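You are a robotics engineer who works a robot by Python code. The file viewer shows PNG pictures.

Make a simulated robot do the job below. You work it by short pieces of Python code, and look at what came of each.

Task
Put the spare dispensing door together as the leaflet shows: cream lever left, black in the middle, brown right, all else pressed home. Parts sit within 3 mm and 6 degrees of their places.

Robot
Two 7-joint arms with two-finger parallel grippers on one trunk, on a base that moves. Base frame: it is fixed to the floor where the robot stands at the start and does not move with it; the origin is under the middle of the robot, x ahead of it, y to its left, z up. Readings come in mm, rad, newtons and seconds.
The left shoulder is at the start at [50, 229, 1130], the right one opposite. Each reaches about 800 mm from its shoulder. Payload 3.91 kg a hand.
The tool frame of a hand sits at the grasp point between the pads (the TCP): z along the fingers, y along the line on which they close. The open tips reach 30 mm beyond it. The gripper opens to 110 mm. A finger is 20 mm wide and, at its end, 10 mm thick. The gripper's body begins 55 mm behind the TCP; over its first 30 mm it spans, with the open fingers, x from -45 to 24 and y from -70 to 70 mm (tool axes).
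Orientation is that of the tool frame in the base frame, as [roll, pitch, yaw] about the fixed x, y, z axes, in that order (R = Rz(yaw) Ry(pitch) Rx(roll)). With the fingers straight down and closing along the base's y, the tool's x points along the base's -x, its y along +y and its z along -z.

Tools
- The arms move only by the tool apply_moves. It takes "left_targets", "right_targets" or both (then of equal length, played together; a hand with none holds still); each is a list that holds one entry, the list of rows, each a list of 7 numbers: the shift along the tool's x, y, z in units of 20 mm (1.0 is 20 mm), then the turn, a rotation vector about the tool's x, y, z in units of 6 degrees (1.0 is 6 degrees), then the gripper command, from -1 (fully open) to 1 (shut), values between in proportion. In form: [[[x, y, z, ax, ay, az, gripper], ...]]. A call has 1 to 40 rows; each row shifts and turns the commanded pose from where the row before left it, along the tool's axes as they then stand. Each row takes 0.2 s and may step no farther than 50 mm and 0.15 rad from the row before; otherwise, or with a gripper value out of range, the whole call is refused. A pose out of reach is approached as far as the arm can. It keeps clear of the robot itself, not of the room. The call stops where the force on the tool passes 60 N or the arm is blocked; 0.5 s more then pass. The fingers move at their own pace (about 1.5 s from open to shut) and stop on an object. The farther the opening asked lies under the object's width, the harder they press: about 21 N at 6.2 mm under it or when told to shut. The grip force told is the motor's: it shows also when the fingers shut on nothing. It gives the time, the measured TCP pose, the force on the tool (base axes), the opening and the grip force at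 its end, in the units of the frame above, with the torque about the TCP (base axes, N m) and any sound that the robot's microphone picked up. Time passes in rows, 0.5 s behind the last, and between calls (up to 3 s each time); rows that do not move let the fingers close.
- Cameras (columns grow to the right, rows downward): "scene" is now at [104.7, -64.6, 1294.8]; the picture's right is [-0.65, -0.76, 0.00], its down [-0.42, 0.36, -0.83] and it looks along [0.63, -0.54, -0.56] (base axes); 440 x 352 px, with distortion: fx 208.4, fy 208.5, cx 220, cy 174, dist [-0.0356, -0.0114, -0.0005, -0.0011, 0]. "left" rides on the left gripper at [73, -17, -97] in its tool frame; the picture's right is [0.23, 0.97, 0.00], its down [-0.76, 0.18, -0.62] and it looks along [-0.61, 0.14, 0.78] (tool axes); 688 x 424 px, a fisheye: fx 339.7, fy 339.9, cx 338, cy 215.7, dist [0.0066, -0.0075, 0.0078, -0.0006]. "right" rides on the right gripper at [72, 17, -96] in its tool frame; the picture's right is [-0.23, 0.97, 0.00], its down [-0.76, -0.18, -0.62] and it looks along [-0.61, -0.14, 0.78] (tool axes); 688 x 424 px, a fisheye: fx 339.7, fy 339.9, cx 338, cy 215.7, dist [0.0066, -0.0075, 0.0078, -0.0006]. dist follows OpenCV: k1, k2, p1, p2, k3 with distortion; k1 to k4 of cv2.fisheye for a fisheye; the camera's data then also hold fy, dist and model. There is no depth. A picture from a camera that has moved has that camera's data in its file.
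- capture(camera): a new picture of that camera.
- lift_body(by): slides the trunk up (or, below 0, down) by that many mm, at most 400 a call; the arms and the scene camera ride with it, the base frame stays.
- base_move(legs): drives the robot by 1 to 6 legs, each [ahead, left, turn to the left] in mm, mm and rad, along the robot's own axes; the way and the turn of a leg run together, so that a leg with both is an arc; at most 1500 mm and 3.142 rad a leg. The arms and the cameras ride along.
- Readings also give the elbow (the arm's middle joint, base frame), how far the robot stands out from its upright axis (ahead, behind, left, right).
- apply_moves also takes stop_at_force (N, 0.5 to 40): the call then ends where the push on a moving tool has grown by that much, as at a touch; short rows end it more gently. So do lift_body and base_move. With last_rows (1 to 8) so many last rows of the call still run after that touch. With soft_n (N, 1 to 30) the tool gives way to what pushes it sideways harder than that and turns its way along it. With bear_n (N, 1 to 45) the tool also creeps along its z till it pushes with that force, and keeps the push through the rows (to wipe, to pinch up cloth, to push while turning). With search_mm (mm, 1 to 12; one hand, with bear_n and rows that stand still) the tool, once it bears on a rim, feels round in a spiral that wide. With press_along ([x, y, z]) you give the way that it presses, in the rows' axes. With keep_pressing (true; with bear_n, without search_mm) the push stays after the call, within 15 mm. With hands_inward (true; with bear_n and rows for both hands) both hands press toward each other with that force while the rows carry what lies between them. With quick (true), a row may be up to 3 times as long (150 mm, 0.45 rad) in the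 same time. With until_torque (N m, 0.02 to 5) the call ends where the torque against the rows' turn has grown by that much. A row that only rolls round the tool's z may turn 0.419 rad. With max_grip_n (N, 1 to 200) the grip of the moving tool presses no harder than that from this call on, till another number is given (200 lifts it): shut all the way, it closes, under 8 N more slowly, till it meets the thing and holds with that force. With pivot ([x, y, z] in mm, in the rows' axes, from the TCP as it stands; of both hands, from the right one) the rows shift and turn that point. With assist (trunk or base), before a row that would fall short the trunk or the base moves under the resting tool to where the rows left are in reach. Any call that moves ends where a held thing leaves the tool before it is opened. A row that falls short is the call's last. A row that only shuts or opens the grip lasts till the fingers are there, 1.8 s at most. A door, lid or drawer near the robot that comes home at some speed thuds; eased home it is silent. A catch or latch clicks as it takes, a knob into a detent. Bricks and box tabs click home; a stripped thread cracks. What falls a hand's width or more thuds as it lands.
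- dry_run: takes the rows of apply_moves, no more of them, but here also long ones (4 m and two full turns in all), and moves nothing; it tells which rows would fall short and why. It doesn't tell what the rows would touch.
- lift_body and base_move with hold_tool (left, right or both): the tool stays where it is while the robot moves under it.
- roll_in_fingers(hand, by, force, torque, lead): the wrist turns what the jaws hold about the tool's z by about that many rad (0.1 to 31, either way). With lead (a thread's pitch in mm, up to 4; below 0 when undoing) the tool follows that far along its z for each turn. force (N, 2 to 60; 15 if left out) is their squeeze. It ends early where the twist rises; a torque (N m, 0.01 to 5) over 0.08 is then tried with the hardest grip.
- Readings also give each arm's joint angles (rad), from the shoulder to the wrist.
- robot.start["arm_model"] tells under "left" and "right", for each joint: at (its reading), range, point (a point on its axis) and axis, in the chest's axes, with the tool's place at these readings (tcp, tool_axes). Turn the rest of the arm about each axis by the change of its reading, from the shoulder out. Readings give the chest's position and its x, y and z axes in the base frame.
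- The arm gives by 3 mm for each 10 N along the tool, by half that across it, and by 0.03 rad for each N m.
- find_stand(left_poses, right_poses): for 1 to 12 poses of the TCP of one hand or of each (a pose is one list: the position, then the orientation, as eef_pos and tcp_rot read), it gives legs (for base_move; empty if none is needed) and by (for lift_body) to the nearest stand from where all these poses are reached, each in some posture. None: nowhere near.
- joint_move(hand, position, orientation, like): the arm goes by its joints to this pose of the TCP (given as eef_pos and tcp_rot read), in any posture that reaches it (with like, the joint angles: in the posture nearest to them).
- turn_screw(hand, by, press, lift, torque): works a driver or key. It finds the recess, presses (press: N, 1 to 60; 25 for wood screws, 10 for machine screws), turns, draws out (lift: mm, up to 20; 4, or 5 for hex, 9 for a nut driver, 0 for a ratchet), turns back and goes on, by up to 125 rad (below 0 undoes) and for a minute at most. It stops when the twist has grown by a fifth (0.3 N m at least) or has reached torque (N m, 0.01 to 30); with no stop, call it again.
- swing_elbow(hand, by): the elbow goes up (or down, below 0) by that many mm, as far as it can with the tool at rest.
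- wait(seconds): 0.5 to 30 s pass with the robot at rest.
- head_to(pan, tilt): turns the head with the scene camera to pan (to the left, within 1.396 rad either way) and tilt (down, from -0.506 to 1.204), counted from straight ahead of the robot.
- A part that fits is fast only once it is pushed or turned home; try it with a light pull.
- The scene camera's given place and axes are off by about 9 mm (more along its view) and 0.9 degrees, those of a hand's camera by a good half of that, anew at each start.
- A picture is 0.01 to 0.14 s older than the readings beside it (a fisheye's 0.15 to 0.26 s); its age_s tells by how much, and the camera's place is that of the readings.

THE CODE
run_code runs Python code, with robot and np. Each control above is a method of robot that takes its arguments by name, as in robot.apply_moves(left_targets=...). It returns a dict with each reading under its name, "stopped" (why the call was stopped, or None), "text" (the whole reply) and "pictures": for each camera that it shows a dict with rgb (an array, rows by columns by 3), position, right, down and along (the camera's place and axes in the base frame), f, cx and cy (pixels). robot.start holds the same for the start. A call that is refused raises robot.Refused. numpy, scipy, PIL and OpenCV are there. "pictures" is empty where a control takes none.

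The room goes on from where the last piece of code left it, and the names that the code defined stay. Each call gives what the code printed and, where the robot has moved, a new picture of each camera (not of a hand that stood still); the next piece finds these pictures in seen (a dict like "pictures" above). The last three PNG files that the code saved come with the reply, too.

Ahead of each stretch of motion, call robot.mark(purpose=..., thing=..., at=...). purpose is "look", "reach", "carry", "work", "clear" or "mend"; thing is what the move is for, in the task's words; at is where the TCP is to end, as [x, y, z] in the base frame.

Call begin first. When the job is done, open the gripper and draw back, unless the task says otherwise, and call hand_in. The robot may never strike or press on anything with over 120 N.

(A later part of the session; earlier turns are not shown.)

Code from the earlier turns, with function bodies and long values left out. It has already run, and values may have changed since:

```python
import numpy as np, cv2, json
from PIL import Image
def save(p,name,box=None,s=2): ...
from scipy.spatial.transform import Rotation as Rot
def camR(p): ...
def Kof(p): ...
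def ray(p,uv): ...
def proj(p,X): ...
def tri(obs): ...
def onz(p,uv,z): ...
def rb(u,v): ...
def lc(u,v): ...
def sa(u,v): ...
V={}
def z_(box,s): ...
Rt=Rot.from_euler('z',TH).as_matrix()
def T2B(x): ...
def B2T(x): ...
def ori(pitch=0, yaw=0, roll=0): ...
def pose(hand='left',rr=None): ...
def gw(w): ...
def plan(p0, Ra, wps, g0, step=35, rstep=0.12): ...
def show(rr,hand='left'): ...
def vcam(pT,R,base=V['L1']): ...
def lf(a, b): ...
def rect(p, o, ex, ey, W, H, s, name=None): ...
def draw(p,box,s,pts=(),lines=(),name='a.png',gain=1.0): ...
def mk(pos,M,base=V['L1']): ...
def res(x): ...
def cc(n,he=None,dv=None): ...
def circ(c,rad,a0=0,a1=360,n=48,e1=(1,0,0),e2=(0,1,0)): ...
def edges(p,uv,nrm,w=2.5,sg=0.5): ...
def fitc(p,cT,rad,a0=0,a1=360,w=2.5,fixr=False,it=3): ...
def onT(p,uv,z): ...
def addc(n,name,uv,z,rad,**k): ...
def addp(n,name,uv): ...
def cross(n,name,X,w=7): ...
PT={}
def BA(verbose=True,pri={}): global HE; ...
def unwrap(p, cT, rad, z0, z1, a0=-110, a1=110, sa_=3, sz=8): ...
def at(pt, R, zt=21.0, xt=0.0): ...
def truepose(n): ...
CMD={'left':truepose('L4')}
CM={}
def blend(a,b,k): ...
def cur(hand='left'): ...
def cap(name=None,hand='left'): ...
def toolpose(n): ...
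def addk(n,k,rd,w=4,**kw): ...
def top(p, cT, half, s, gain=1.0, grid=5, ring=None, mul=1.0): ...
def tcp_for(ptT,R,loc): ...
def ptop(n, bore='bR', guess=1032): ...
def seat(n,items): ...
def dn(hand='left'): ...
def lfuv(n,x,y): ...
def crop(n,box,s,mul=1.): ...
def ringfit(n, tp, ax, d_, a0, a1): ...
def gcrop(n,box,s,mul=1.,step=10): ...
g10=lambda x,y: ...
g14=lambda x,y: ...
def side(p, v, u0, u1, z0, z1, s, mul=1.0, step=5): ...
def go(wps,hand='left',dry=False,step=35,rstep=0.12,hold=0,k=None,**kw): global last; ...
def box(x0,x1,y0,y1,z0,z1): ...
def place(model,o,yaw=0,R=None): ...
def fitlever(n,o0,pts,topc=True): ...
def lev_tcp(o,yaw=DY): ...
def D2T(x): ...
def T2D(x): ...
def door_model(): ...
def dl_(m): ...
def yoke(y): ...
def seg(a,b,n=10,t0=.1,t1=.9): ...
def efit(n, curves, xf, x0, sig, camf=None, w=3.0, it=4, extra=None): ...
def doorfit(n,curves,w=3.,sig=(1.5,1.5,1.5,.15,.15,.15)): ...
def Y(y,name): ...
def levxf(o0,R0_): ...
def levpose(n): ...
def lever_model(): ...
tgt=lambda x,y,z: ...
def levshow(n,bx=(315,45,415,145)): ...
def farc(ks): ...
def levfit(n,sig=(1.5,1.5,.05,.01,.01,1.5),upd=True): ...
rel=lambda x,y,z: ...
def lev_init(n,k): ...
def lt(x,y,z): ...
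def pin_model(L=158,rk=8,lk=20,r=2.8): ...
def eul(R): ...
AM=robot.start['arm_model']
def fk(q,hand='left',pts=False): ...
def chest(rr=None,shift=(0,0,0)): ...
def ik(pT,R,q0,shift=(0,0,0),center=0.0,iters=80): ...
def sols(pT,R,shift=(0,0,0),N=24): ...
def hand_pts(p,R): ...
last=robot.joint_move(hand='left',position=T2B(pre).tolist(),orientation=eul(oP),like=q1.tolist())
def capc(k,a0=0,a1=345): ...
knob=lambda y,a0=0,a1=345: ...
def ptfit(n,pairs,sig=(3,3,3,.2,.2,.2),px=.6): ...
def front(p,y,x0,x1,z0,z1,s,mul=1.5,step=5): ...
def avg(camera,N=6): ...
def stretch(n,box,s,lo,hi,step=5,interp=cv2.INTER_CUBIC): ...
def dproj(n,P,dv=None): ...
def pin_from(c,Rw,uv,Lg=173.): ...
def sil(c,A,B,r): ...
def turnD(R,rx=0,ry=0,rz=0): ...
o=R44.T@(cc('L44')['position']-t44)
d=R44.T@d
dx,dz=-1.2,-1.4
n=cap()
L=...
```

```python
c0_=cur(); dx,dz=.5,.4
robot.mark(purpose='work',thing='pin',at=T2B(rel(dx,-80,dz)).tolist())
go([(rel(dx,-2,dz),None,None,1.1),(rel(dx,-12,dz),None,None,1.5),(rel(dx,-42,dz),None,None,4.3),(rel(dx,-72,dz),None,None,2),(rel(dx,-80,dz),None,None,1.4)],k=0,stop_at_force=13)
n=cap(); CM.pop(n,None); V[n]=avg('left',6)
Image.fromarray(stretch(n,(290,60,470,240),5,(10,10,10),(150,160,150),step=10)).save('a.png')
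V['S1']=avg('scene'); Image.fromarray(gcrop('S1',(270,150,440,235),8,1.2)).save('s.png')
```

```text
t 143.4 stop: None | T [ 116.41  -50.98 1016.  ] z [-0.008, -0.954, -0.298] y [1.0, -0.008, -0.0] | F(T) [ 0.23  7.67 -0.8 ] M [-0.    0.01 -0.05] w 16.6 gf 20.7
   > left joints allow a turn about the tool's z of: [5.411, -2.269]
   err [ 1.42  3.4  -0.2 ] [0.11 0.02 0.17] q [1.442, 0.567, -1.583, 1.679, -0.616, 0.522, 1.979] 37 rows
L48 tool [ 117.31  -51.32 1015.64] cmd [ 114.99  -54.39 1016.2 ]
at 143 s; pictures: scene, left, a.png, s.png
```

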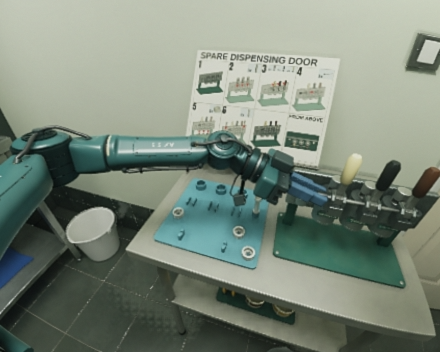

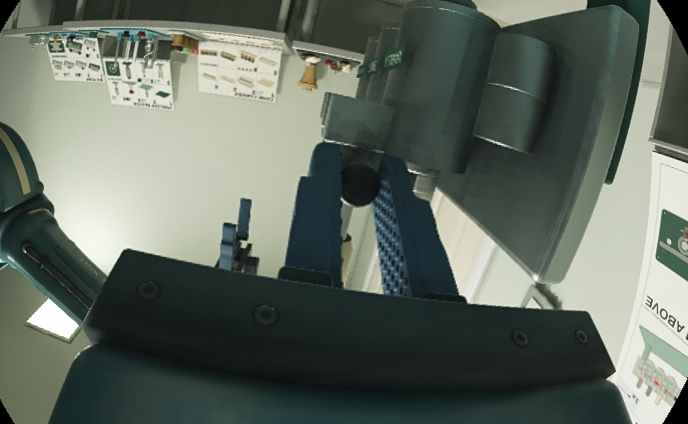

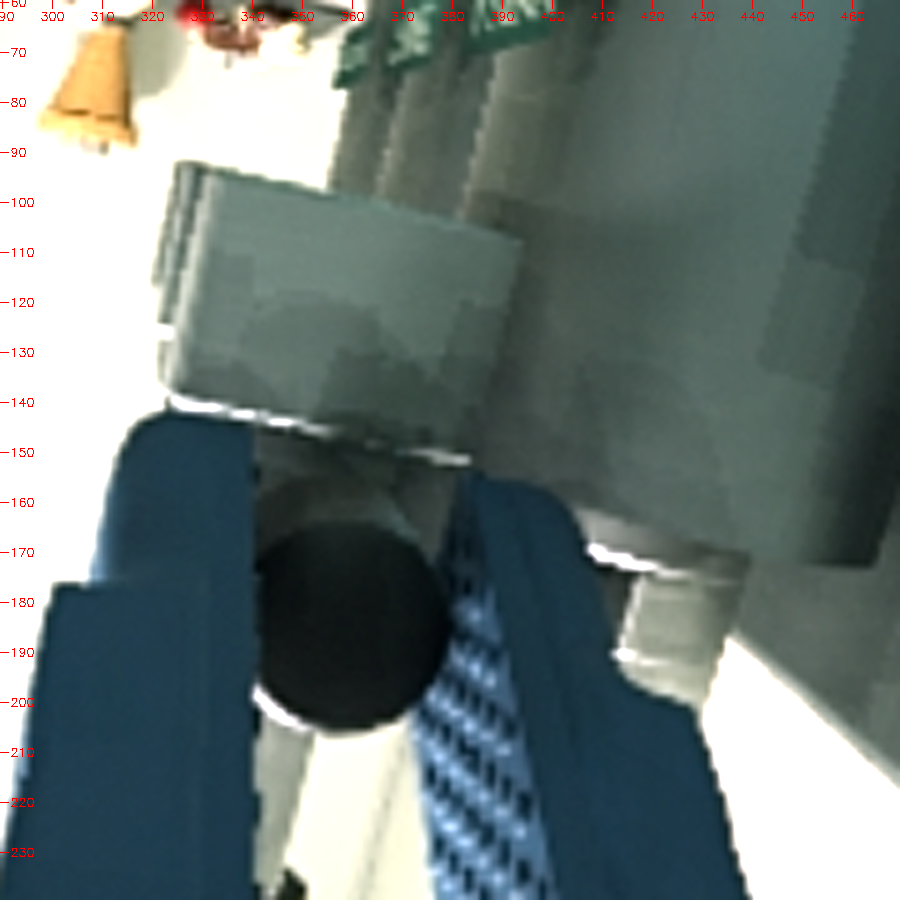

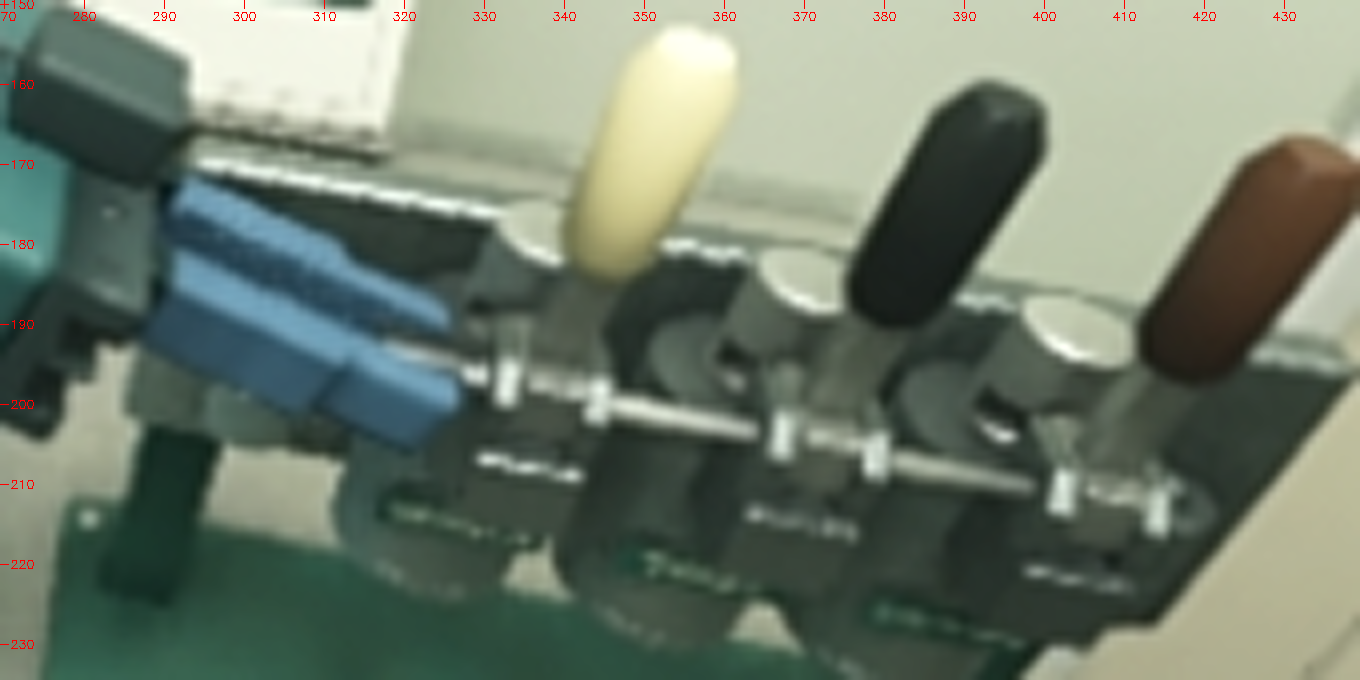

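```python
c0_=cur()
robot.mark(purpose='work',thing='pin',at=T2B(rel(0,-8,.3)).tolist())
go([(rel(0,-8,.3),None,None,1.)],k=0,hold=1)
n=cap(); CM.pop(n,None); V[n]=avg('left',6)
Image.fromarray(stretch(n,(290,60,470,240),5,(10,10,10),(150,160,150),step=10)).save('a.png')
V['S1']=avg('scene'); Image.fromarray(gcrop('S1',(270,150,440,235),8,1.2)).save('s.png')
```

```text
t 145.4 stop: None | T [ 116.38  -56.98 1016.3 ] z [-0.006, -0.955, -0.295] y [1.0, -0.006, -0.001] | F(T) [ 0.1  14.55 -0.7 ] M [ 0.01 -0.01  0.03] w 16.6 gf 20.8
   > left joints allow a turn about the tool's z of: [5.411, -2.269]
   > heard: snap
   err [ 1.45  5.4  -0.2 ] [-0.06  0.08  0.29] q [1.447, 0.553, -1.59, 1.677, -0.62, 0.506, 1.99] 10 rows
L49 tool [ 116.76  -56.74 1016.42] cmd [ 114.93  -62.39 1016.5 ]
at 145 s; pictures: scene, left, a.png, s.png
```

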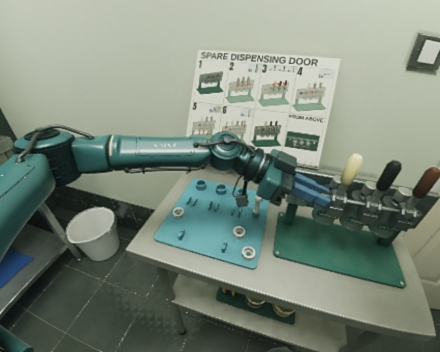

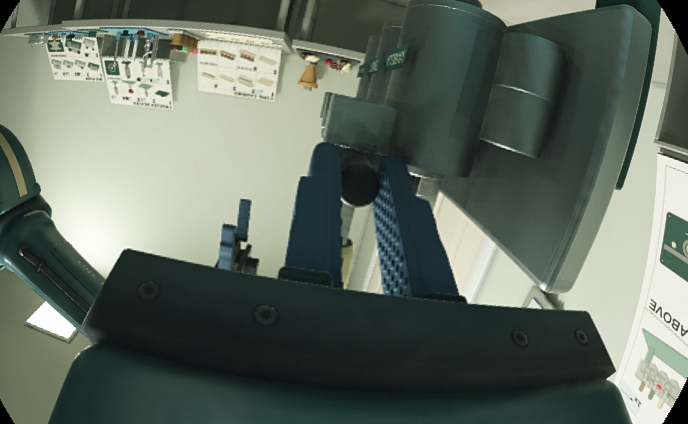

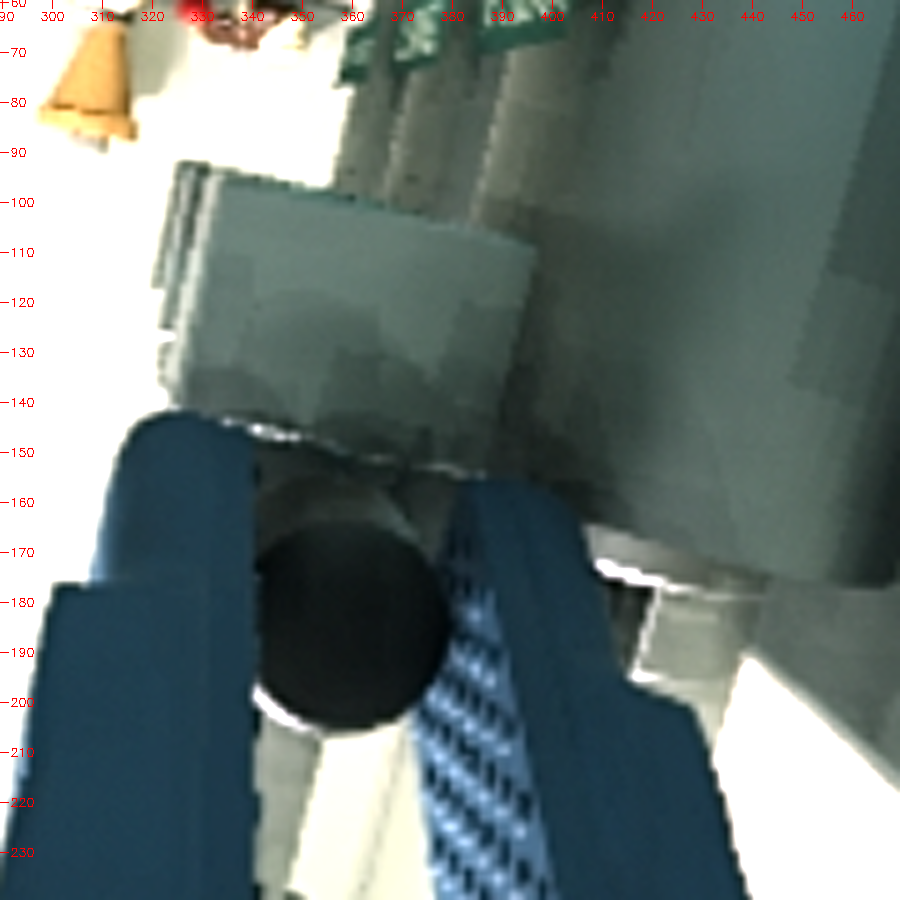

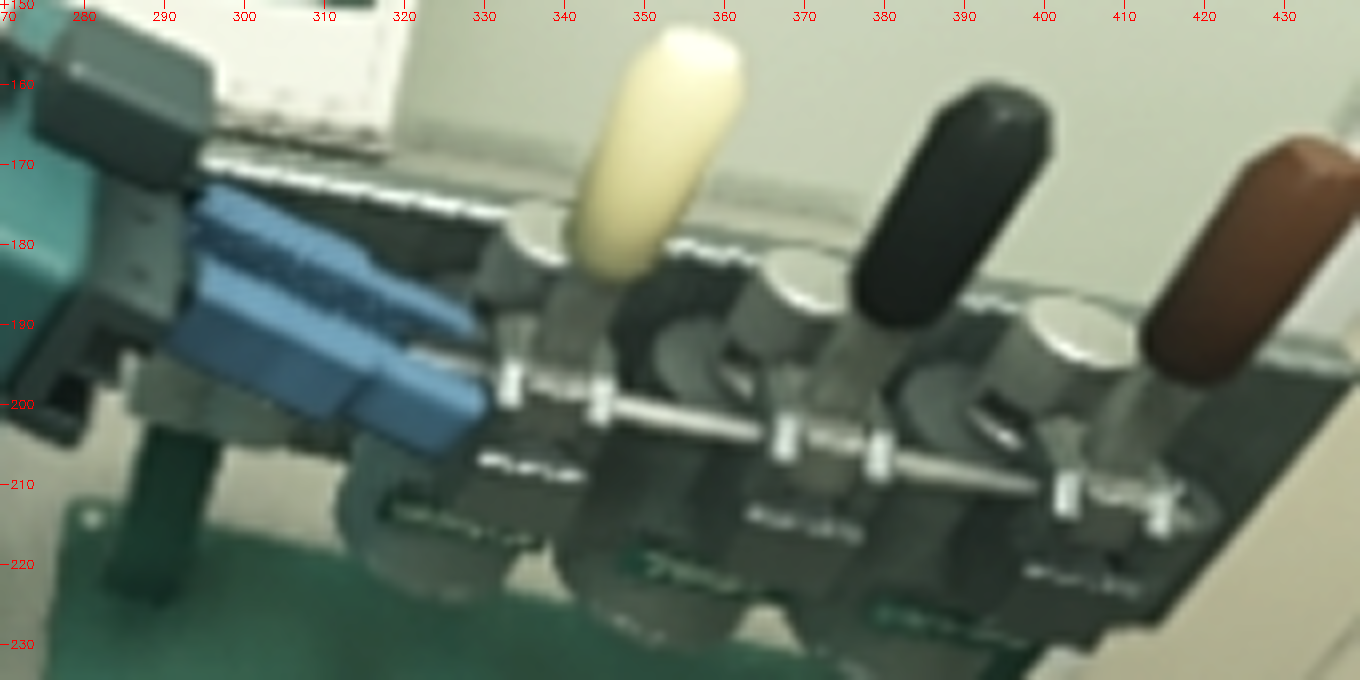

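```python
LIMS={h:np.array(AM[h]['range'],float) for h in ('left','right')}
print(LIMS)
def ik2(hand,pT,R,q0,shift=(0,0,0),center=0.0,iters=80):
    LIM=LIMS[hand]
    cp,cA=chest(shift=shift); pt=cA.T@(T2B(pT)-cp); Rg=cA.T@R; q=np.array(q0,float); mid=LIM.mean(1); hw=(LIM[:,1]-LIM[:,0])/2
    for i in range(iters):
        p,Rq,P_,Ax=fk(q,hand,pts=True); e=np.r_[(pt-p)/300,Rot.from_matrix(Rg@Rq.T).as_rotvec()]
        J=np.vstack([np.cross(Ax,p-P_).T/300,Ax.T]); Jp=J.T@np.linalg.inv(J@J.T+1e-4*np.eye(6))
        dq=Jp@e
        if center and i<iters-10: dq+=(np.eye(7)-Jp@J)@(-center*((q-mid)/hw)**7/hw)
        dq*=min(1,.3/max(1e-9,abs(dq).max())); q=np.clip(q+dq,LIM[:,0],LIM[:,1])
        if not center and np.linalg.norm(e)<1e-4: break
    p,Rq,P_,Ax=fk(q,hand,pts=True)
    return q,np.linalg.norm(np.r_[(pt-p)/300,Rot.from_matrix(Rg@Rq.T).as_rotvec()]),B2T(cp+P_@cA.T)
def sols2(hand,pT,R,shift=(0,0,0),N=24):
    LIM=LIMS[hand]; rng=np.random.default_rng(0); out=[]
    for i in range(N):
        q,e,P_=ik2(hand,pT,R,rng.uniform(LIM[:,0],LIM[:,1]),shift,center=.5)
        if e<2e-3 and not any(abs(q-o[0]).max()<.4 for o in out): out.append((q,np.minimum(q-LIM[:,0],LIM[:,1]-q).min(),P_[3],P_[5]))
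    return sorted(out,key=lambda o:-o[1])
qR=np.array(last['right_joint angles']); cp,cA=chest(); print(B2T(cp+fk(qR,'right',True)[2]@cA.T))
for yaw in (0,20):
    R=ori(90,yaw,180)
    for y in (60,-60):
        pT=tcp_for(D2T((0,y,-88)),R,(0,0,22))
        print(yaw,y,pT)
        for s in sols2('right',pT,R)[:4]: print('   ',s[0],round(s[1],2),'elbow',s[2].round(),'wrist',s[3].round())
```

```text
{'left': array([[-1.15,  2.97],
       [-0.4 ,  2.57],
       [-2.57,  2.57],
       [ 0.03,  2.51],
       [-2.86,  2.86],
       [-2.01,  2.01],
       [-3.  ,  3.  ]]), 'right': array([[-1.15,  2.97],
       [-0.4 ,  2.57],
       [-2.57,  2.57],
       [ 0.03,  2.51],
       [-2.86,  2.86],
       [-2.01,  2.01],
       [-3.  ,  3.  ]])}
[[-297.03 -157.95 1130.27]
 [-296.21 -222.34 1130.38]
 [-214.22 -208.82 1172.24]
 [ -24.01 -195.61 1277.5 ]
 [  -4.12 -278.18 1326.57]
 [   0.45 -462.86 1413.11]
 [   0.52 -462.94 1358.11]]
0 60 [ 128.24 -102.6   910.9 ]
    [-0.04  0.21 -0.57  2.08  2.16  0.74  1.03] 0.43 elbow [-291. -277.  825.] wrist [ -62. -103.  911.]
    [ 0.4   0.58 -1.1   2.08 -0.9  -1.2  -1.71] 0.43 elbow [-181. -377.  887.] wrist [ -62. -103.  911.]
    [ 0.03  0.31 -0.67  2.08 -0.98 -0.84 -2.02] 0.43 elbow [-270. -305.  832.] wrist [ -62. -103.  911.]
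0 -60 [ 127.36 -222.6   910.9 ]
    [-0.11  0.64 -0.42  2.17  2.32  0.69  1.3 ] 0.34 elbow [-303. -400.  876.] wrist [ -63. -223.  911.]
    [ 0.8   1.07 -1.56  2.17 -0.81 -1.24 -1.24] 0.34 elbow [-172. -483. 1015.] wrist [ -63. -223.  911.]
    [ 0.39  1.01 -1.07  2.17 -0.85 -1.08 -1.41] 0.34 elbow [-216. -475.  968.] wrist [ -63. -223.  911.]
    [-0.16  0.52 -0.32  2.17 -0.77 -0.6  -2.  ] 0.34 elbow [-319. -372.  859.] wrist [ -63. -223.  911.]
20 60 [ 129.57 -110.13  910.9 ]
    [ 0.23  0.73 -0.84  2.12  2.35  0.64  1.41] 0.4 elbow [-227. -417.  899.] wrist [ -49. -175.  911.]
    [ 0.89  0.9  -1.62  2.12 -0.85 -1.   -1.27] 0.4 elbow [-132. -451.  998.] wrist [ -49. -175.  911.]
    [ 0.5   0.85 -1.17  2.12 -0.85 -0.81 -1.49] 0.4 elbow [-182. -443.  944.] wrist [ -49. -175.  911.]
    [ 0.04  0.56 -0.59  2.12 -0.63 -0.48 -2.06] 0.4 elbow [-266. -377.  863.] wrist [ -49. -175.  911.]
20 -60 [ 128.69 -230.12  910.9 ]
    [-0.04  1.01 -0.49  2.1   2.12  0.38  1.86] 0.41 elbow [-283. -479.  957.] wrist [ -50. -295.  911.]
    [-0.19  0.09  0.21  2.1   1.11 -0.59  2.26] 0.41 elbow [-335. -255.  824.] wrist [ -50. -295.  911.]
    [-0.19  0.74 -0.2   2.1  -0.4  -0.18 -2.08] 0.41 elbow [-318. -430.  900.] wrist [ -50. -295.  911.]
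    [-0.12  0.91 -0.36  2.1  -0.91 -0.29 -1.47] 0.41 elbow [-298. -463.  934.] wrist [ -50. -295.  911.]
at 145 s; pictures: none, as the robot has not moved
```

```python
oC=ori(0,-72); oR=ori(90,18,180)
for k in ('cap1','cap2','cap3'):
    pT=PT[k]+[0,0,20]
    q,e,P_=ik2('left',pT,oC,last['left_joint angles'],center=.3); print(k,q,round(e,4),P_[3].round())
c0_=cur()
robot.mark(purpose='clear',thing='pin',at=T2B(rel(0,36,1)).tolist())
go([(rel(0,2,0),None,gw(23)),(rel(0,3.5,0),None,gw(23),.6),(rel(0,10,.5),None,gw(23),4),(rel(0,36,1),None,gw(30),14)],k=.3)
n=cap(); CM.pop(n,None); V[n]=avg('left',6)
Image.fromarray(stretch(n,(290,60,470,240),5,(10,10,10),(150,160,150),step=10)).save('a.png')
V['S1']=avg('scene'); Image.fromarray(gcrop('S1',(300,150,440,235),10,1.2)).save('s.png')
```

```text
cap1 [ 2.13 -0.05 -2.54  1.74 -0.86  0.66  3.  ] 0.0009 [ -31.  213. 1280.]
cap2 [ 1.84  0.28 -2.2   1.59 -1.28  1.04  3.  ] 0.0171 [  -8.  309. 1198.]
cap3 [ 1.57  0.84 -1.82  1.65 -1.59  1.32  2.68] 0.0 [ -83.  456. 1124.]
t 147.5 stop: None | T [ 113.61  -28.32 1018.9 ] z [-0.015, -0.955, -0.297] y [1.0, -0.015, -0.0] | F(T) [-0.17  0.38 -0.5 ] M [-0.01 -0.   -0.03] w 29.7 gf 0.1
   > left joints allow a turn about the tool's z of: [5.411, -2.269]
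   err [-1.59 -1.93  1.4 ] [ 0.06  0.02 -0.23] q [1.435, 0.635, -1.566, 1.71, -0.6, 0.564, 1.957] 8 rows
L50 tool [ 114.64  -27.69 1018.48] cmd [ 114.72  -26.97 1017.92]
at 147 s; pictures: scene, left, a.png, s.png
```

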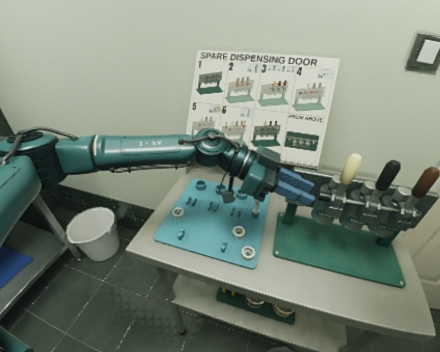

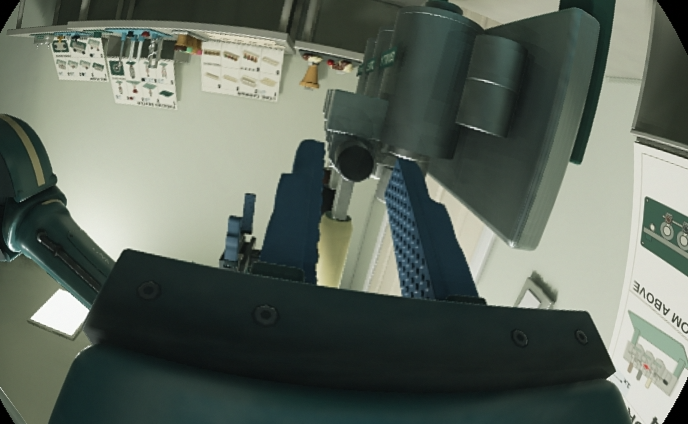

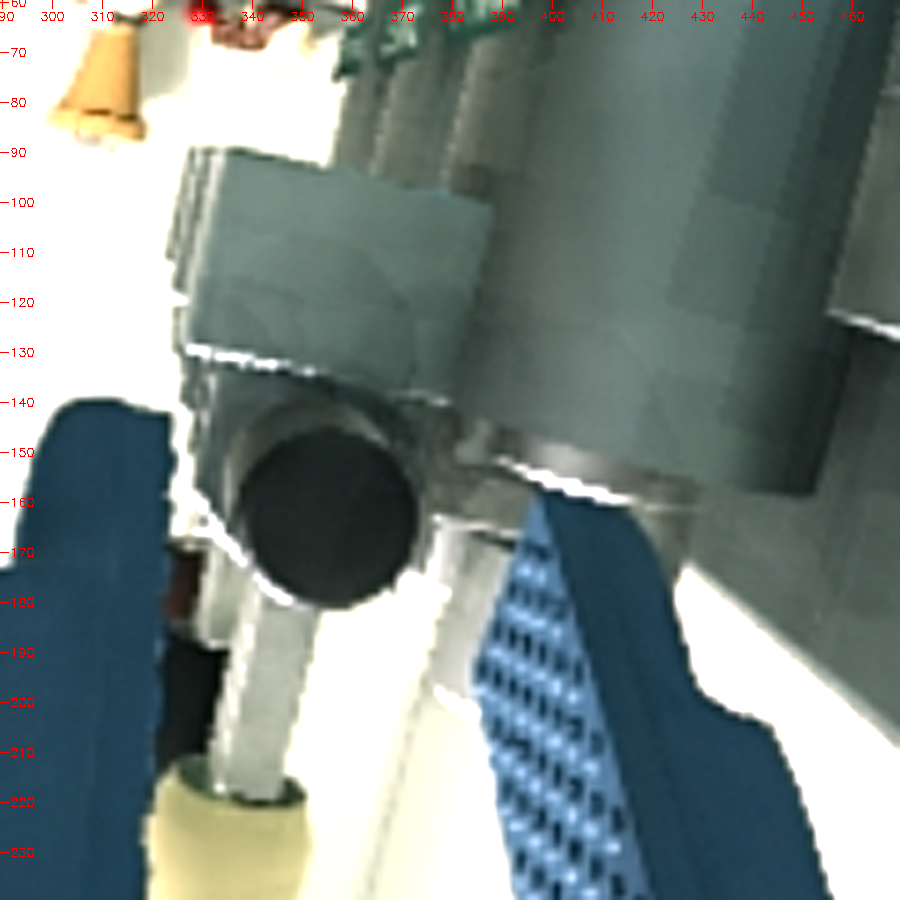

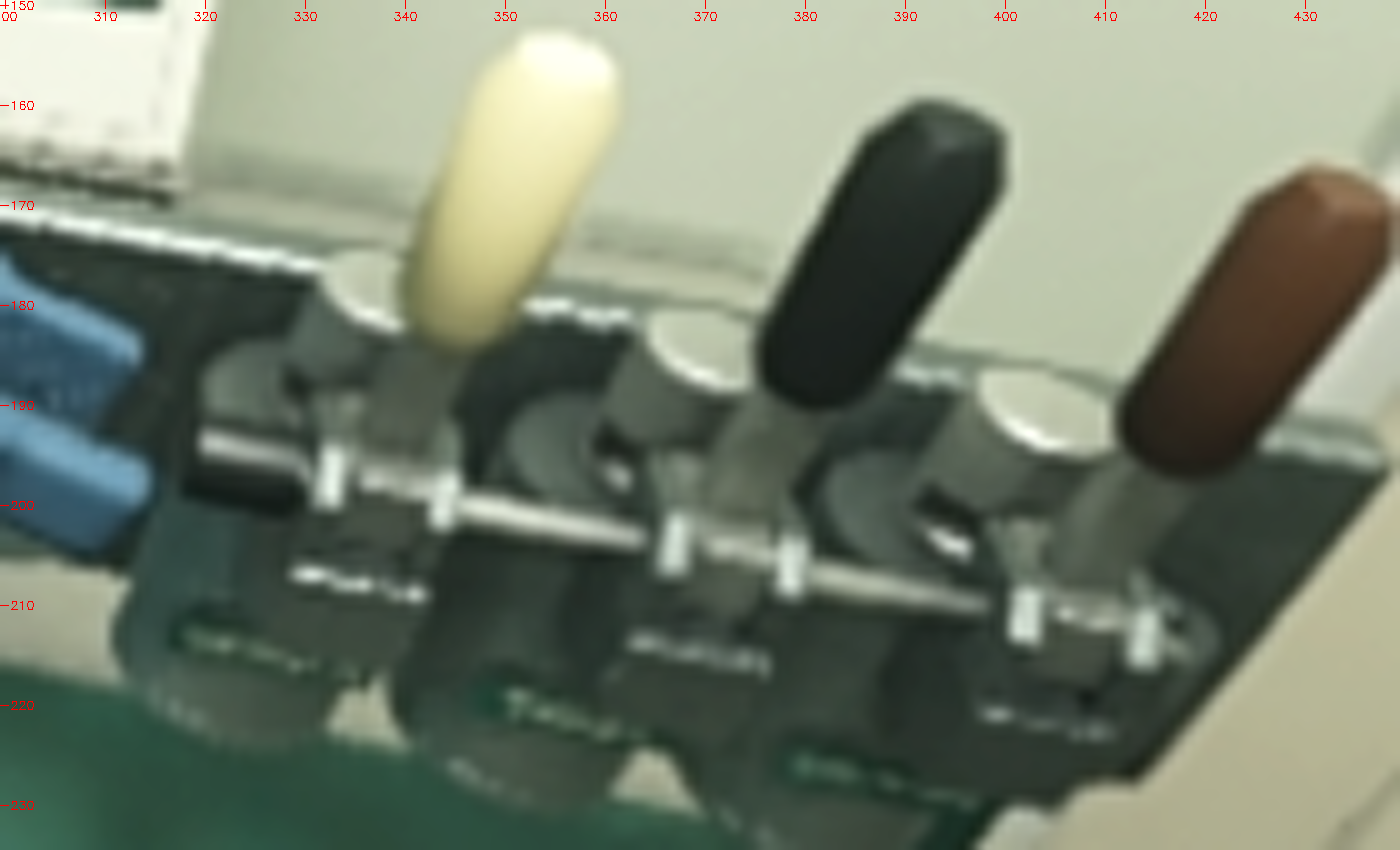

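```python
qL=np.array(last['left_joint angles'])
def track(hand,poses,q0,center=.0,sub=6):
    q=np.array(q0,float); out=[]
    for (pa,Ra),(pb,Rb) in zip(poses[:-1],poses[1:]):
        for t in np.linspace(0,1,sub+1)[1:]:
            p,R=blend((np.array(pa,float),Ra),(np.array(pb,float),Rb),t); q,e,P_=ik2(hand,p,R,q,center=center,iters=25)
        out.append((q.copy(),e,P_))
    return out
for pitch,yaw in ((0,-90),(0,-100),(15,-72),(15,-80),(15,-90),(25,-72),(25,-80)):
    R=ori(pitch,yaw); o_=track('left',[(cur(),CMD['left'][1]),(PT['cap1']+[0,0,20],R),((67,20,925),R),(PT['cap2']+[0,0,20],R),(PT['cap3']+[0,0,20],R)],qL,center=.05)
    print(pitch,yaw)
    for q,e,P_ in o_: print('    ',q,round(e,4),P_[3].round())
for s in sols2('left',(67,20,925),oC): print(s[0],round(s[1],2),s[2].round())
```

```text
0 -90
     [ 2.    0.1  -2.36  1.74 -1.14  0.82  2.85] 0.0 [ -15.  256. 1248.]
     [ 2.06  0.13 -2.2   1.72 -1.09  1.01  2.85] 0.0 [ -24.  262. 1268.]
     [ 1.85  0.26 -2.22  1.58 -1.26  1.02  2.7 ] 0.0 [  -8.  305. 1203.]
     [ 1.79  0.77 -2.14  1.64 -1.44  1.15  2.36] 0.0 [ -74.  442. 1171.]
0 -100
     [ 1.95  0.14 -2.3   1.74 -1.22  0.89  2.71] 0.0 [ -11.  269. 1235.]
     [ 1.99  0.17 -2.11  1.72 -1.18  1.08  2.72] 0.0 [ -17.  276. 1248.]
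     [ 1.78  0.31 -2.12  1.58 -1.35  1.09  2.55] 0.0 [  -7.  317. 1185.]
     [ 1.73  0.79 -2.06  1.64 -1.48  1.19  2.19] 0.0 [ -76.  447. 1160.]
15 -72
     [ 2.14  0.07 -2.57  1.88 -0.95  0.34  3.  ] 0.0304 [ -32.  251. 1285.]
     [ 2.29  0.05 -2.5   1.88 -0.71  0.46  2.88] 0.0 [ -59.  244. 1325.]
     [ 2.06  0.21 -2.56  1.71 -0.86  0.49  2.75] 0.0 [ -25.  292. 1260.]
     [ 1.93  0.83 -2.37  1.68 -1.17  0.82  2.45] 0.0 [ -94.  458. 1194.]
15 -80
     [ 2.06  0.18 -2.48  1.86 -1.07  0.47  2.92] 0.0 [ -24.  282. 1263.]
     [ 2.18  0.18 -2.37  1.85 -0.93  0.61  2.88] 0.0 [ -42.  281. 1296.]
     [ 1.94  0.33 -2.38  1.68 -1.07  0.65  2.7 ] 0.0 [ -21.  327. 1227.]
     [ 1.82  0.87 -2.21  1.65 -1.22  0.93  2.32] 0.0 [ -97.  466. 1172.]
15 -90
     [ 1.96  0.28 -2.34  1.82 -1.17  0.63  2.75] 0.0 [ -18.  312. 1233.]
     [ 2.03  0.3  -2.19  1.82 -1.1   0.79  2.78] 0.0 [ -28.  315. 1254.]
     [ 1.8   0.43 -2.17  1.65 -1.21  0.84  2.56] 0.0 [ -20.  354. 1186.]
     [ 1.71  0.89 -2.05  1.61 -1.26  1.05  2.14] 0.0 [ -98.  469. 1151.]
25 -72
     [ 2.14  0.14 -2.57  1.95 -0.96  0.12  2.96] 0.1252 [ -33.  271. 1284.]
     [ 2.28  0.14 -2.53  1.96 -0.71  0.26  2.82] 0.0 [ -58.  270. 1321.]
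     [ 2.03  0.31 -2.55  1.77 -0.83  0.33  2.63] 0.0 [ -29.  324. 1249.]
     [ 1.87  0.94 -2.31  1.69 -1.06  0.74  2.28] 0.0 [-114.  479. 1176.]
25 -80
     [ 2.04  0.28 -2.5   1.91 -1.07  0.3   2.83] 0.0 [ -27.  312. 1253.]
     [ 2.17  0.27 -2.4   1.92 -0.91  0.42  2.79] 0.0 [ -45.  308. 1290.]
     [ 1.91  0.44 -2.37  1.73 -1.01  0.51  2.58] 0.0 [ -29.  358. 1213.]
     [ 1.75  0.96 -2.14  1.63 -1.09  0.87  2.14] 0.0 [-115.  483. 1155.]
[ 1.65  0.29 -1.71  1.72  1.62 -1.44  0.15] 0.56 [  -1.  310. 1152.]
[ 1.26  0.26 -1.27  1.72  1.3  -1.82  0.11] 0.19 [ -11.  302. 1046.]
[ 2.25 -0.05 -2.43  1.72 -0.74  0.8   2.96] 0.04 [ -52.  212. 1314.]
[ 1.65  0.29 -1.72  1.72 -1.51  1.44 -2.99] 0.01 [  -1.  310. 1154.]
at 147 s; pictures: none, as the robot has not moved
```

```python
CMD['right']=pose('right')
def P6(pT,R): return [float(x) for x in np.r_[T2B(pT),Rot.from_matrix(R).as_euler('xyz')]]
for H in ((67,20,905),(90,10,905),(90,-10,905)):
  for yaw in (0,8,18):
    R=ori(90,yaw,180); pT=tcp_for(np.array(H)-[0,0,13],R,(0,0,22))
    f=robot.find_stand(right_poses=[P6(pT,R)]); s=sols2('right',pT,R,N=12)
    print(H,yaw,{k:f.get(k) for k in ('legs','by')},[ (a[0].tolist().__repr__()[:0],a[0].round(2),a[2].round()) for a in s[:2]])
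for yaw in (-90,-82,-72):
    R=ori(0,yaw); print(yaw)
    go([((95,15,985),ori(45,-90),None),(PT['cap1']+[0,0,50],R,None),(PT['cap1']+[0,0,20],R,None),((85,10,925),R,None),(PT['cap2']+[0,0,20],R,None),(PT['cap3']+[0,0,20],R,None)],dry=True,step=50,rstep=.15)
```

```text
solution.py:74: UserWarning: Gimbal lock detected. Setting third angle to zero since it is not possible to uniquely determine all angles.
(67, 20, 905) 0 {'legs': [], 'by': 0.0} [('', array([ 0.01,  0.1 , -1.05,  1.96, -1.35, -1.1 , -1.91]), array([-284., -237.,  822.])), ('', array([-0.09,  0.04, -0.95,  1.96,  1.72,  0.98,  1.2 ]), array([-314., -218.,  822.]))]
(67, 20, 905) 8 {'legs': [], 'by': 0.0} [('', array([ 0.29,  0.32, -1.29,  2.03, -1.13, -1.25, -1.8 ]), array([-205., -300.,  845.])), ('', array([-0.1 ,  0.13, -0.93,  2.03, -1.29, -0.85, -1.98]), array([-314., -247.,  822.]))]
(67, 20, 905) 18 {'legs': [], 'by': 0.0} [('', array([-0.17,  0.17, -0.8 ,  2.1 ,  2.04,  0.58,  1.02]), array([-335., -260.,  826.])), ('', array([ 0.41,  0.47, -1.38,  2.1 , -1.02, -1.15, -1.71]), array([-178., -342.,  871.]))]
(90, 10, 905) 0 {'legs': [], 'by': 0.0} [('', array([ 0.06,  0.12, -1.01,  1.95, -1.29, -1.08, -1.91]), array([-268., -243.,  823.]))]
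(90, 10, 905) 8 {'legs': [], 'by': 0.0} [('', array([-0.1 ,  0.1 , -0.83,  2.01,  1.9 ,  0.76,  1.12]), array([-313., -239.,  822.])), ('', array([ 0.48,  0.38, -1.41,  2.01, -1.  , -1.35, -1.7 ]), array([-156., -317.,  871.]))]
(90, 10, 905) 18 {'legs': [], 'by': 0.0} [('', array([-0.09,  0.2 , -0.78,  2.07,  2.12,  0.59,  1.03]), array([-310., -271.,  825.])), ('', array([ 0.45,  0.49, -1.35,  2.07, -0.97, -1.1 , -1.68]), array([-169., -350.,  879.]))]
(90, -10, 905) 0 {'legs': [], 'by': 0.0} [('', array([ 0.01,  0.16, -0.95,  2.  , -1.28, -1.02, -1.92]), array([-283., -255.,  823.]))]
(90, -10, 905) 8 {'legs': [], 'by': 0.0} [('', array([-0.14,  0.13, -0.77,  2.06,  1.93,  0.71,  1.1 ]), array([-325., -248.,  823.])), ('', array([ 0.35,  0.42, -1.27,  2.06, -1.05, -1.23, -1.75]), array([-190., -330.,  860.]))]
(90, -10, 905) 18 {'legs': [], 'by': 0.0} [('', array([-0.11,  0.26, -0.75,  2.11,  2.15,  0.57,  1.04]), array([-313., -290.,  829.])), ('', array([ 0.45,  0.56, -1.35,  2.11, -0.97, -1.09, -1.65]), array([-172., -370.,  888.]))]
-90
20 rows; every row is in reach
-82
20 rows; every row is in reach
-72
20 rows; every row is in reach
at 147 s; pictures: scene
```

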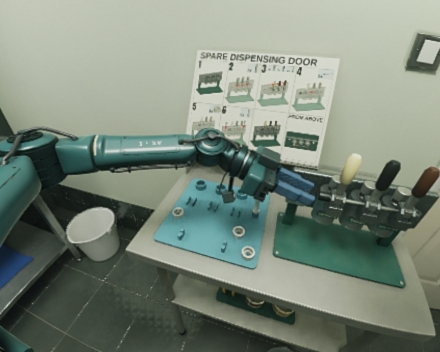

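```python
import warnings; warnings.filterwarnings('ignore')
oC=ori(0,-86); oR=ori(90,6,180)
hv=PT['cap1']+[0,0,48]
robot.mark(purpose='reach',thing='cap',at=T2B(PT['cap1']+[0,0,20]).tolist())
go([((98,12,995),ori(48,-89),gw(46)),((76,38,940),ori(14,-87),None),(hv+[0,0,16],oC,None),(hv,oC,None,8)],step=35,rstep=.13)
n=cap(); CM.pop(n,None); V[n]=avg('left',4)
draw(cc(n),(0,0,688,424),2,lines=[T2B(circ(PT[k],15.65)) for k in ('cap1','cap2','cap3')]+[T2B(circ(PT[k],9)) for k in ('plugF','plugB')],name='a.png')
```

```text
t 150.5 stop: None | T [ 68.28  44.24 888.1 ] z [-0.002, -0.0, -1.0] y [0.997, 0.073, -0.002] | F(T) [-0.46 -0.29 -0.1 ] M [-0.01  0.04 -0.01] w 45.5 gf 0.1
   > left joints allow a turn about the tool's z of: [5.934, -0.349]
   err [ 1.17 -0.96 -0.24] [-0.01  0.09  0.19] q [2.075, 0.113, -2.351, 1.761, -1.066, 0.855, 2.878] 13 rows
L51 tool [ 68.29  44.86 888.3 ] cmd [ 67.57  44.83 888.25]
at 150 s; pictures: scene, left, a.png
```

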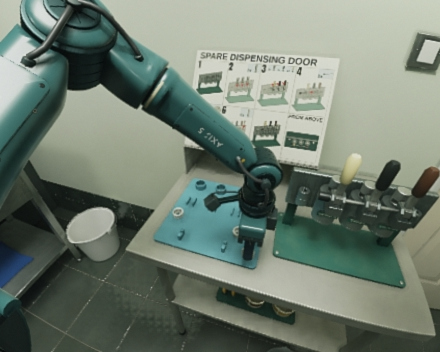

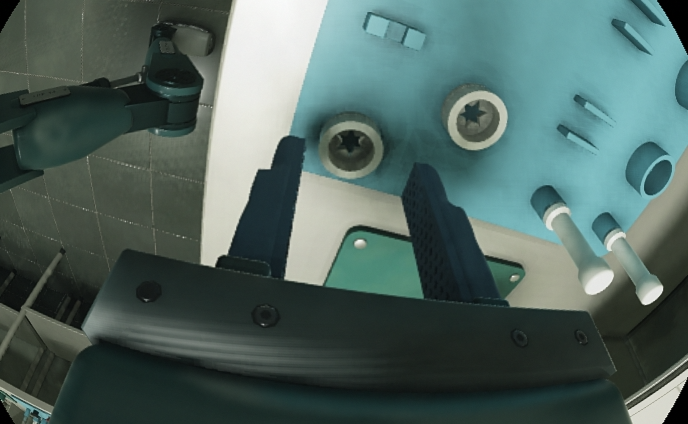

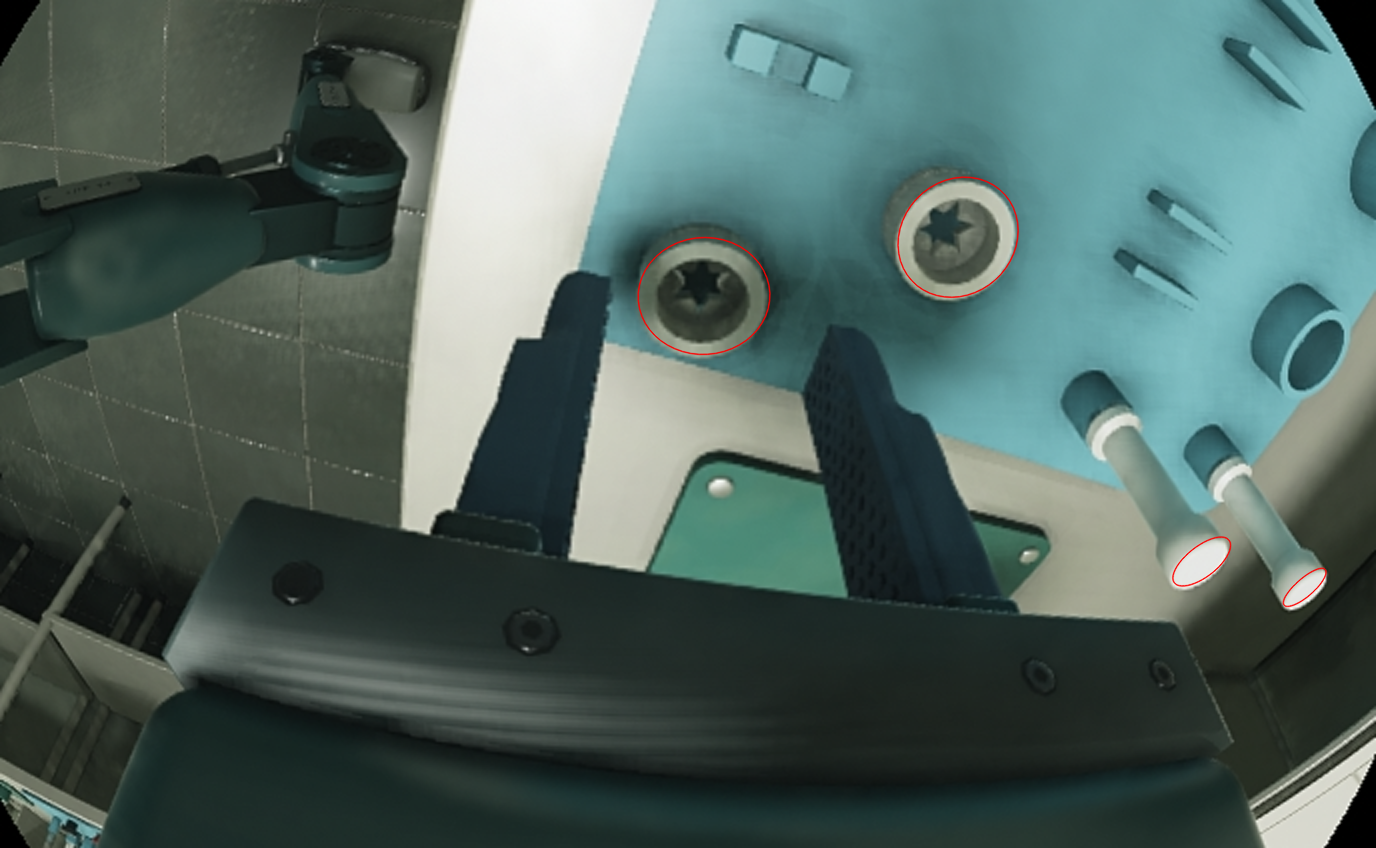

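```python
seat(n,[('cap1',15.65,{}),('cap2',15.65,{})])
tp,tR=truepose(n); print('true',B2T(tp),'cap in tool',tR.T@(T2B(PT['cap1'])-tp))
L=[T2B(circ(PT[k]-[0,0,dz],r)) for k in ('cap1','cap2') for dz,r in ((0,15.65),(0,11.2))]+[T2B(circ(PT[k]-[0,0,13.5],15.65,20,160)) for k in ('cap1','cap2')]
draw(cc(n),(300,70,520,190),6,lines=L,name='a.png',gain=1.5)
Image.fromarray(stretch(n,(300,70,520,190),6,(0,0,0),(200,200,200),step=10)).save('b.png')
```

```text
L51 cap1 [ 66.91  44.03 840.34] 15.53 0.06
L51 cap2 [119.6   78.98 840.48] 15.53 0.03
L51 dv [ 0.41  1.06 -0.04  0.02 -0.02 -0.01] res [-0. -0.  0.  0.]
true [ 69.23  46.01 888.32] cap in tool [-0.72 -2.11 47.98]
at 150 s; pictures: a.png, b.png
```

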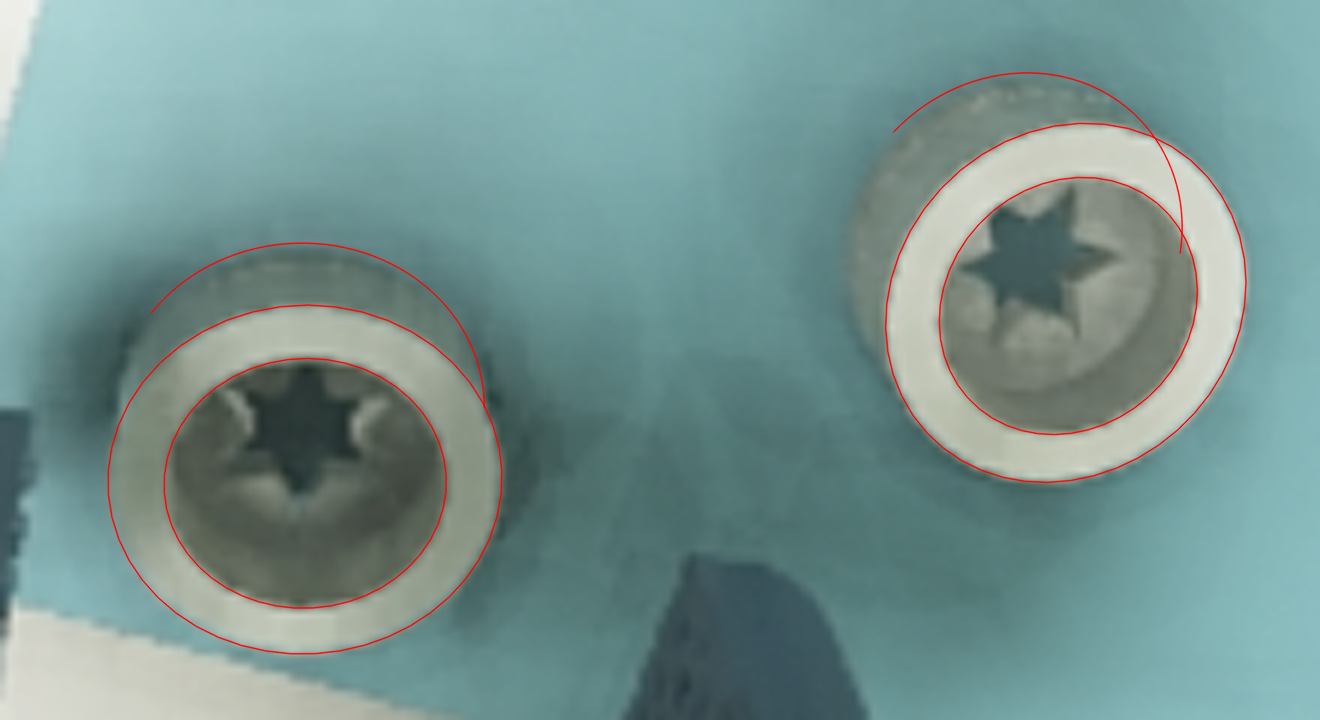

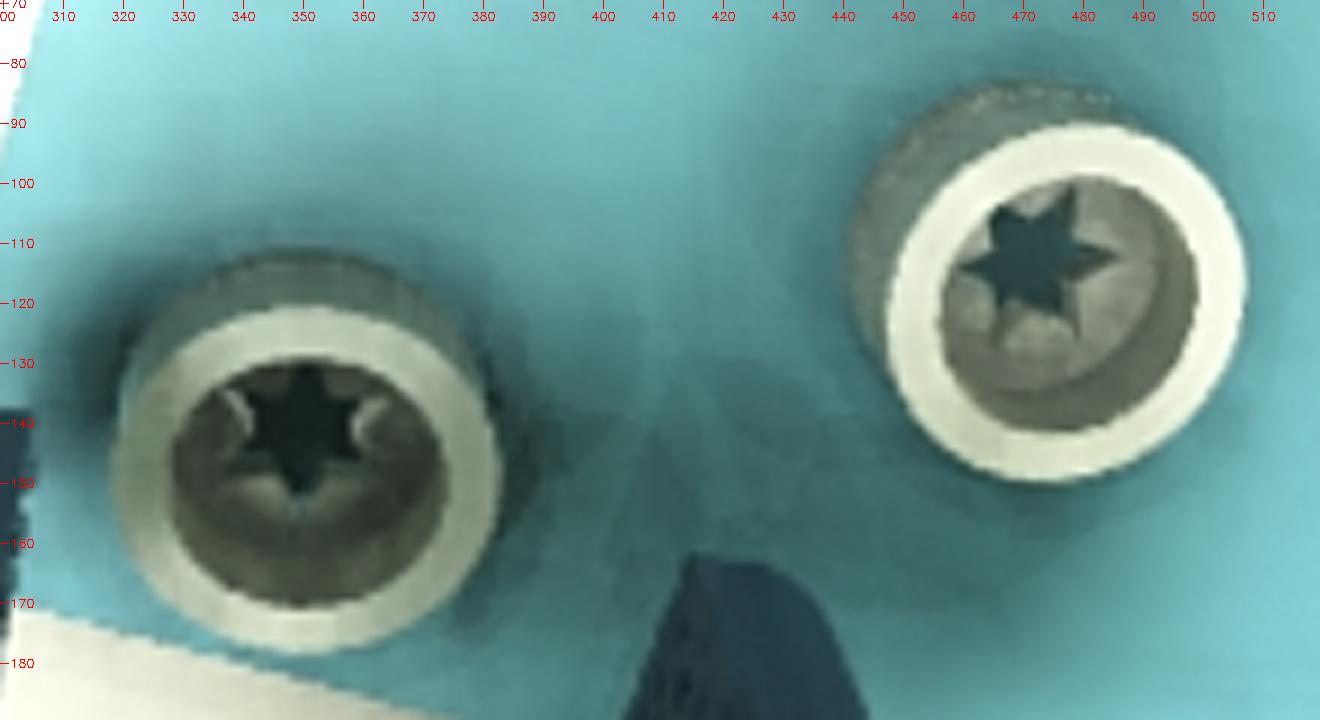

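```python
c0_=cur(); dlt=PT['cap1']+[0,0,21]-B2T(tp); print(dlt)
robot.mark(purpose='reach',thing='cap',at=T2B(c0_+dlt).tolist())
go([(c0_+dlt*[1,1,.45],None,gw(42),13),(c0_+dlt*[1,1,.85],None,None,11),(c0_+dlt,None,None,5)],k=0,hold=1)
go([(None,None,1.0)],k=0)
n=cap(); CM.pop(n,None); V[n]=avg('left',3)
def capfit(n,c,guess,nrm=None,r=15.53,ri=11.05,arcs=((0,345),),iarcs=((0,345),),w=4,sig=(4,4,4)):
    # centre (base frame) of the cap's top face from its outer and inner rims, as seen by camera c
    nrm=np.array([0,0,1.]) if nrm is None else nrm
    e1=Rt[:,0]-nrm*(nrm@Rt[:,0]); e1/=np.linalg.norm(e1); e2=np.cross(nrm,e1)
    cur_=[circ((0,0,0),r,a,b,max(6,int((b-a)/12)),e1=e1,e2=e2) for a,b in arcs]+[circ((0,0,0),ri,a,b,max(6,int((b-a)/12)),e1=e1,e2=e2) for a,b in iarcs]
    x=efit(n,cur_,lambda x,A:A+guess+x,np.zeros(3),sig,camf=lambda x:c,w=w)
    return guess+x,[A+guess+x for A in cur_]
tp,tR=toolpose(n)
X,L=capfit(n,cc(n),tp+tR@[0,0,21.]); CAPL=tR.T@(X-tp); print('cap in left tool',CAPL)
draw(cc(n),(280,110,450,240),6,lines=L,name='a.png',gain=1.8)
```

```text
[ -2.11  -0.8  -26.98]
t 151.4 stop: None | T [ 66.03  43.22 863.1 ] z [-0.002, -0.0, -1.0] y [0.997, 0.073, -0.002] | F(T) [ 0.07 -0.39  0.2 ] M [0.02 0.02 0.02] w 41.9 gf 0.0
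   > left joints allow a turn about the tool's z of: [5.934, -0.175]
   err [ 0.57 -0.81  1.83] [-0.    0.06  0.12] q [2.018, 0.093, -2.375, 1.749, -1.122, 0.812, 2.916] 4 rows
t 152.2 stop: None | T [ 65.81  43.28 863.  ] z [-0.002, -0.0, -1.0] y [0.997, 0.073, -0.002] | F(T) [ 0.13 -0.18  0.2 ] M [0.02 0.   0.02] w 29.6 gf 21.3
   > left joints allow a turn about the tool's z of: [5.934, -0.175]
   err [ 0.36 -0.74  1.73] [-0.    0.06  0.12] q [2.018, 0.093, -2.375, 1.751, -1.122, 0.81, 2.916] 1 rows
L52 tool [ 65.81  43.77 861.85] cmd [ 65.46  44.03 861.27]
L52 efit [-0.46  0.92  0.52] res [-0.5, 0.3]
cap in left tool [ 0.86 -0.56 20.49]
at 152 s; pictures: scene, left, a.png
```

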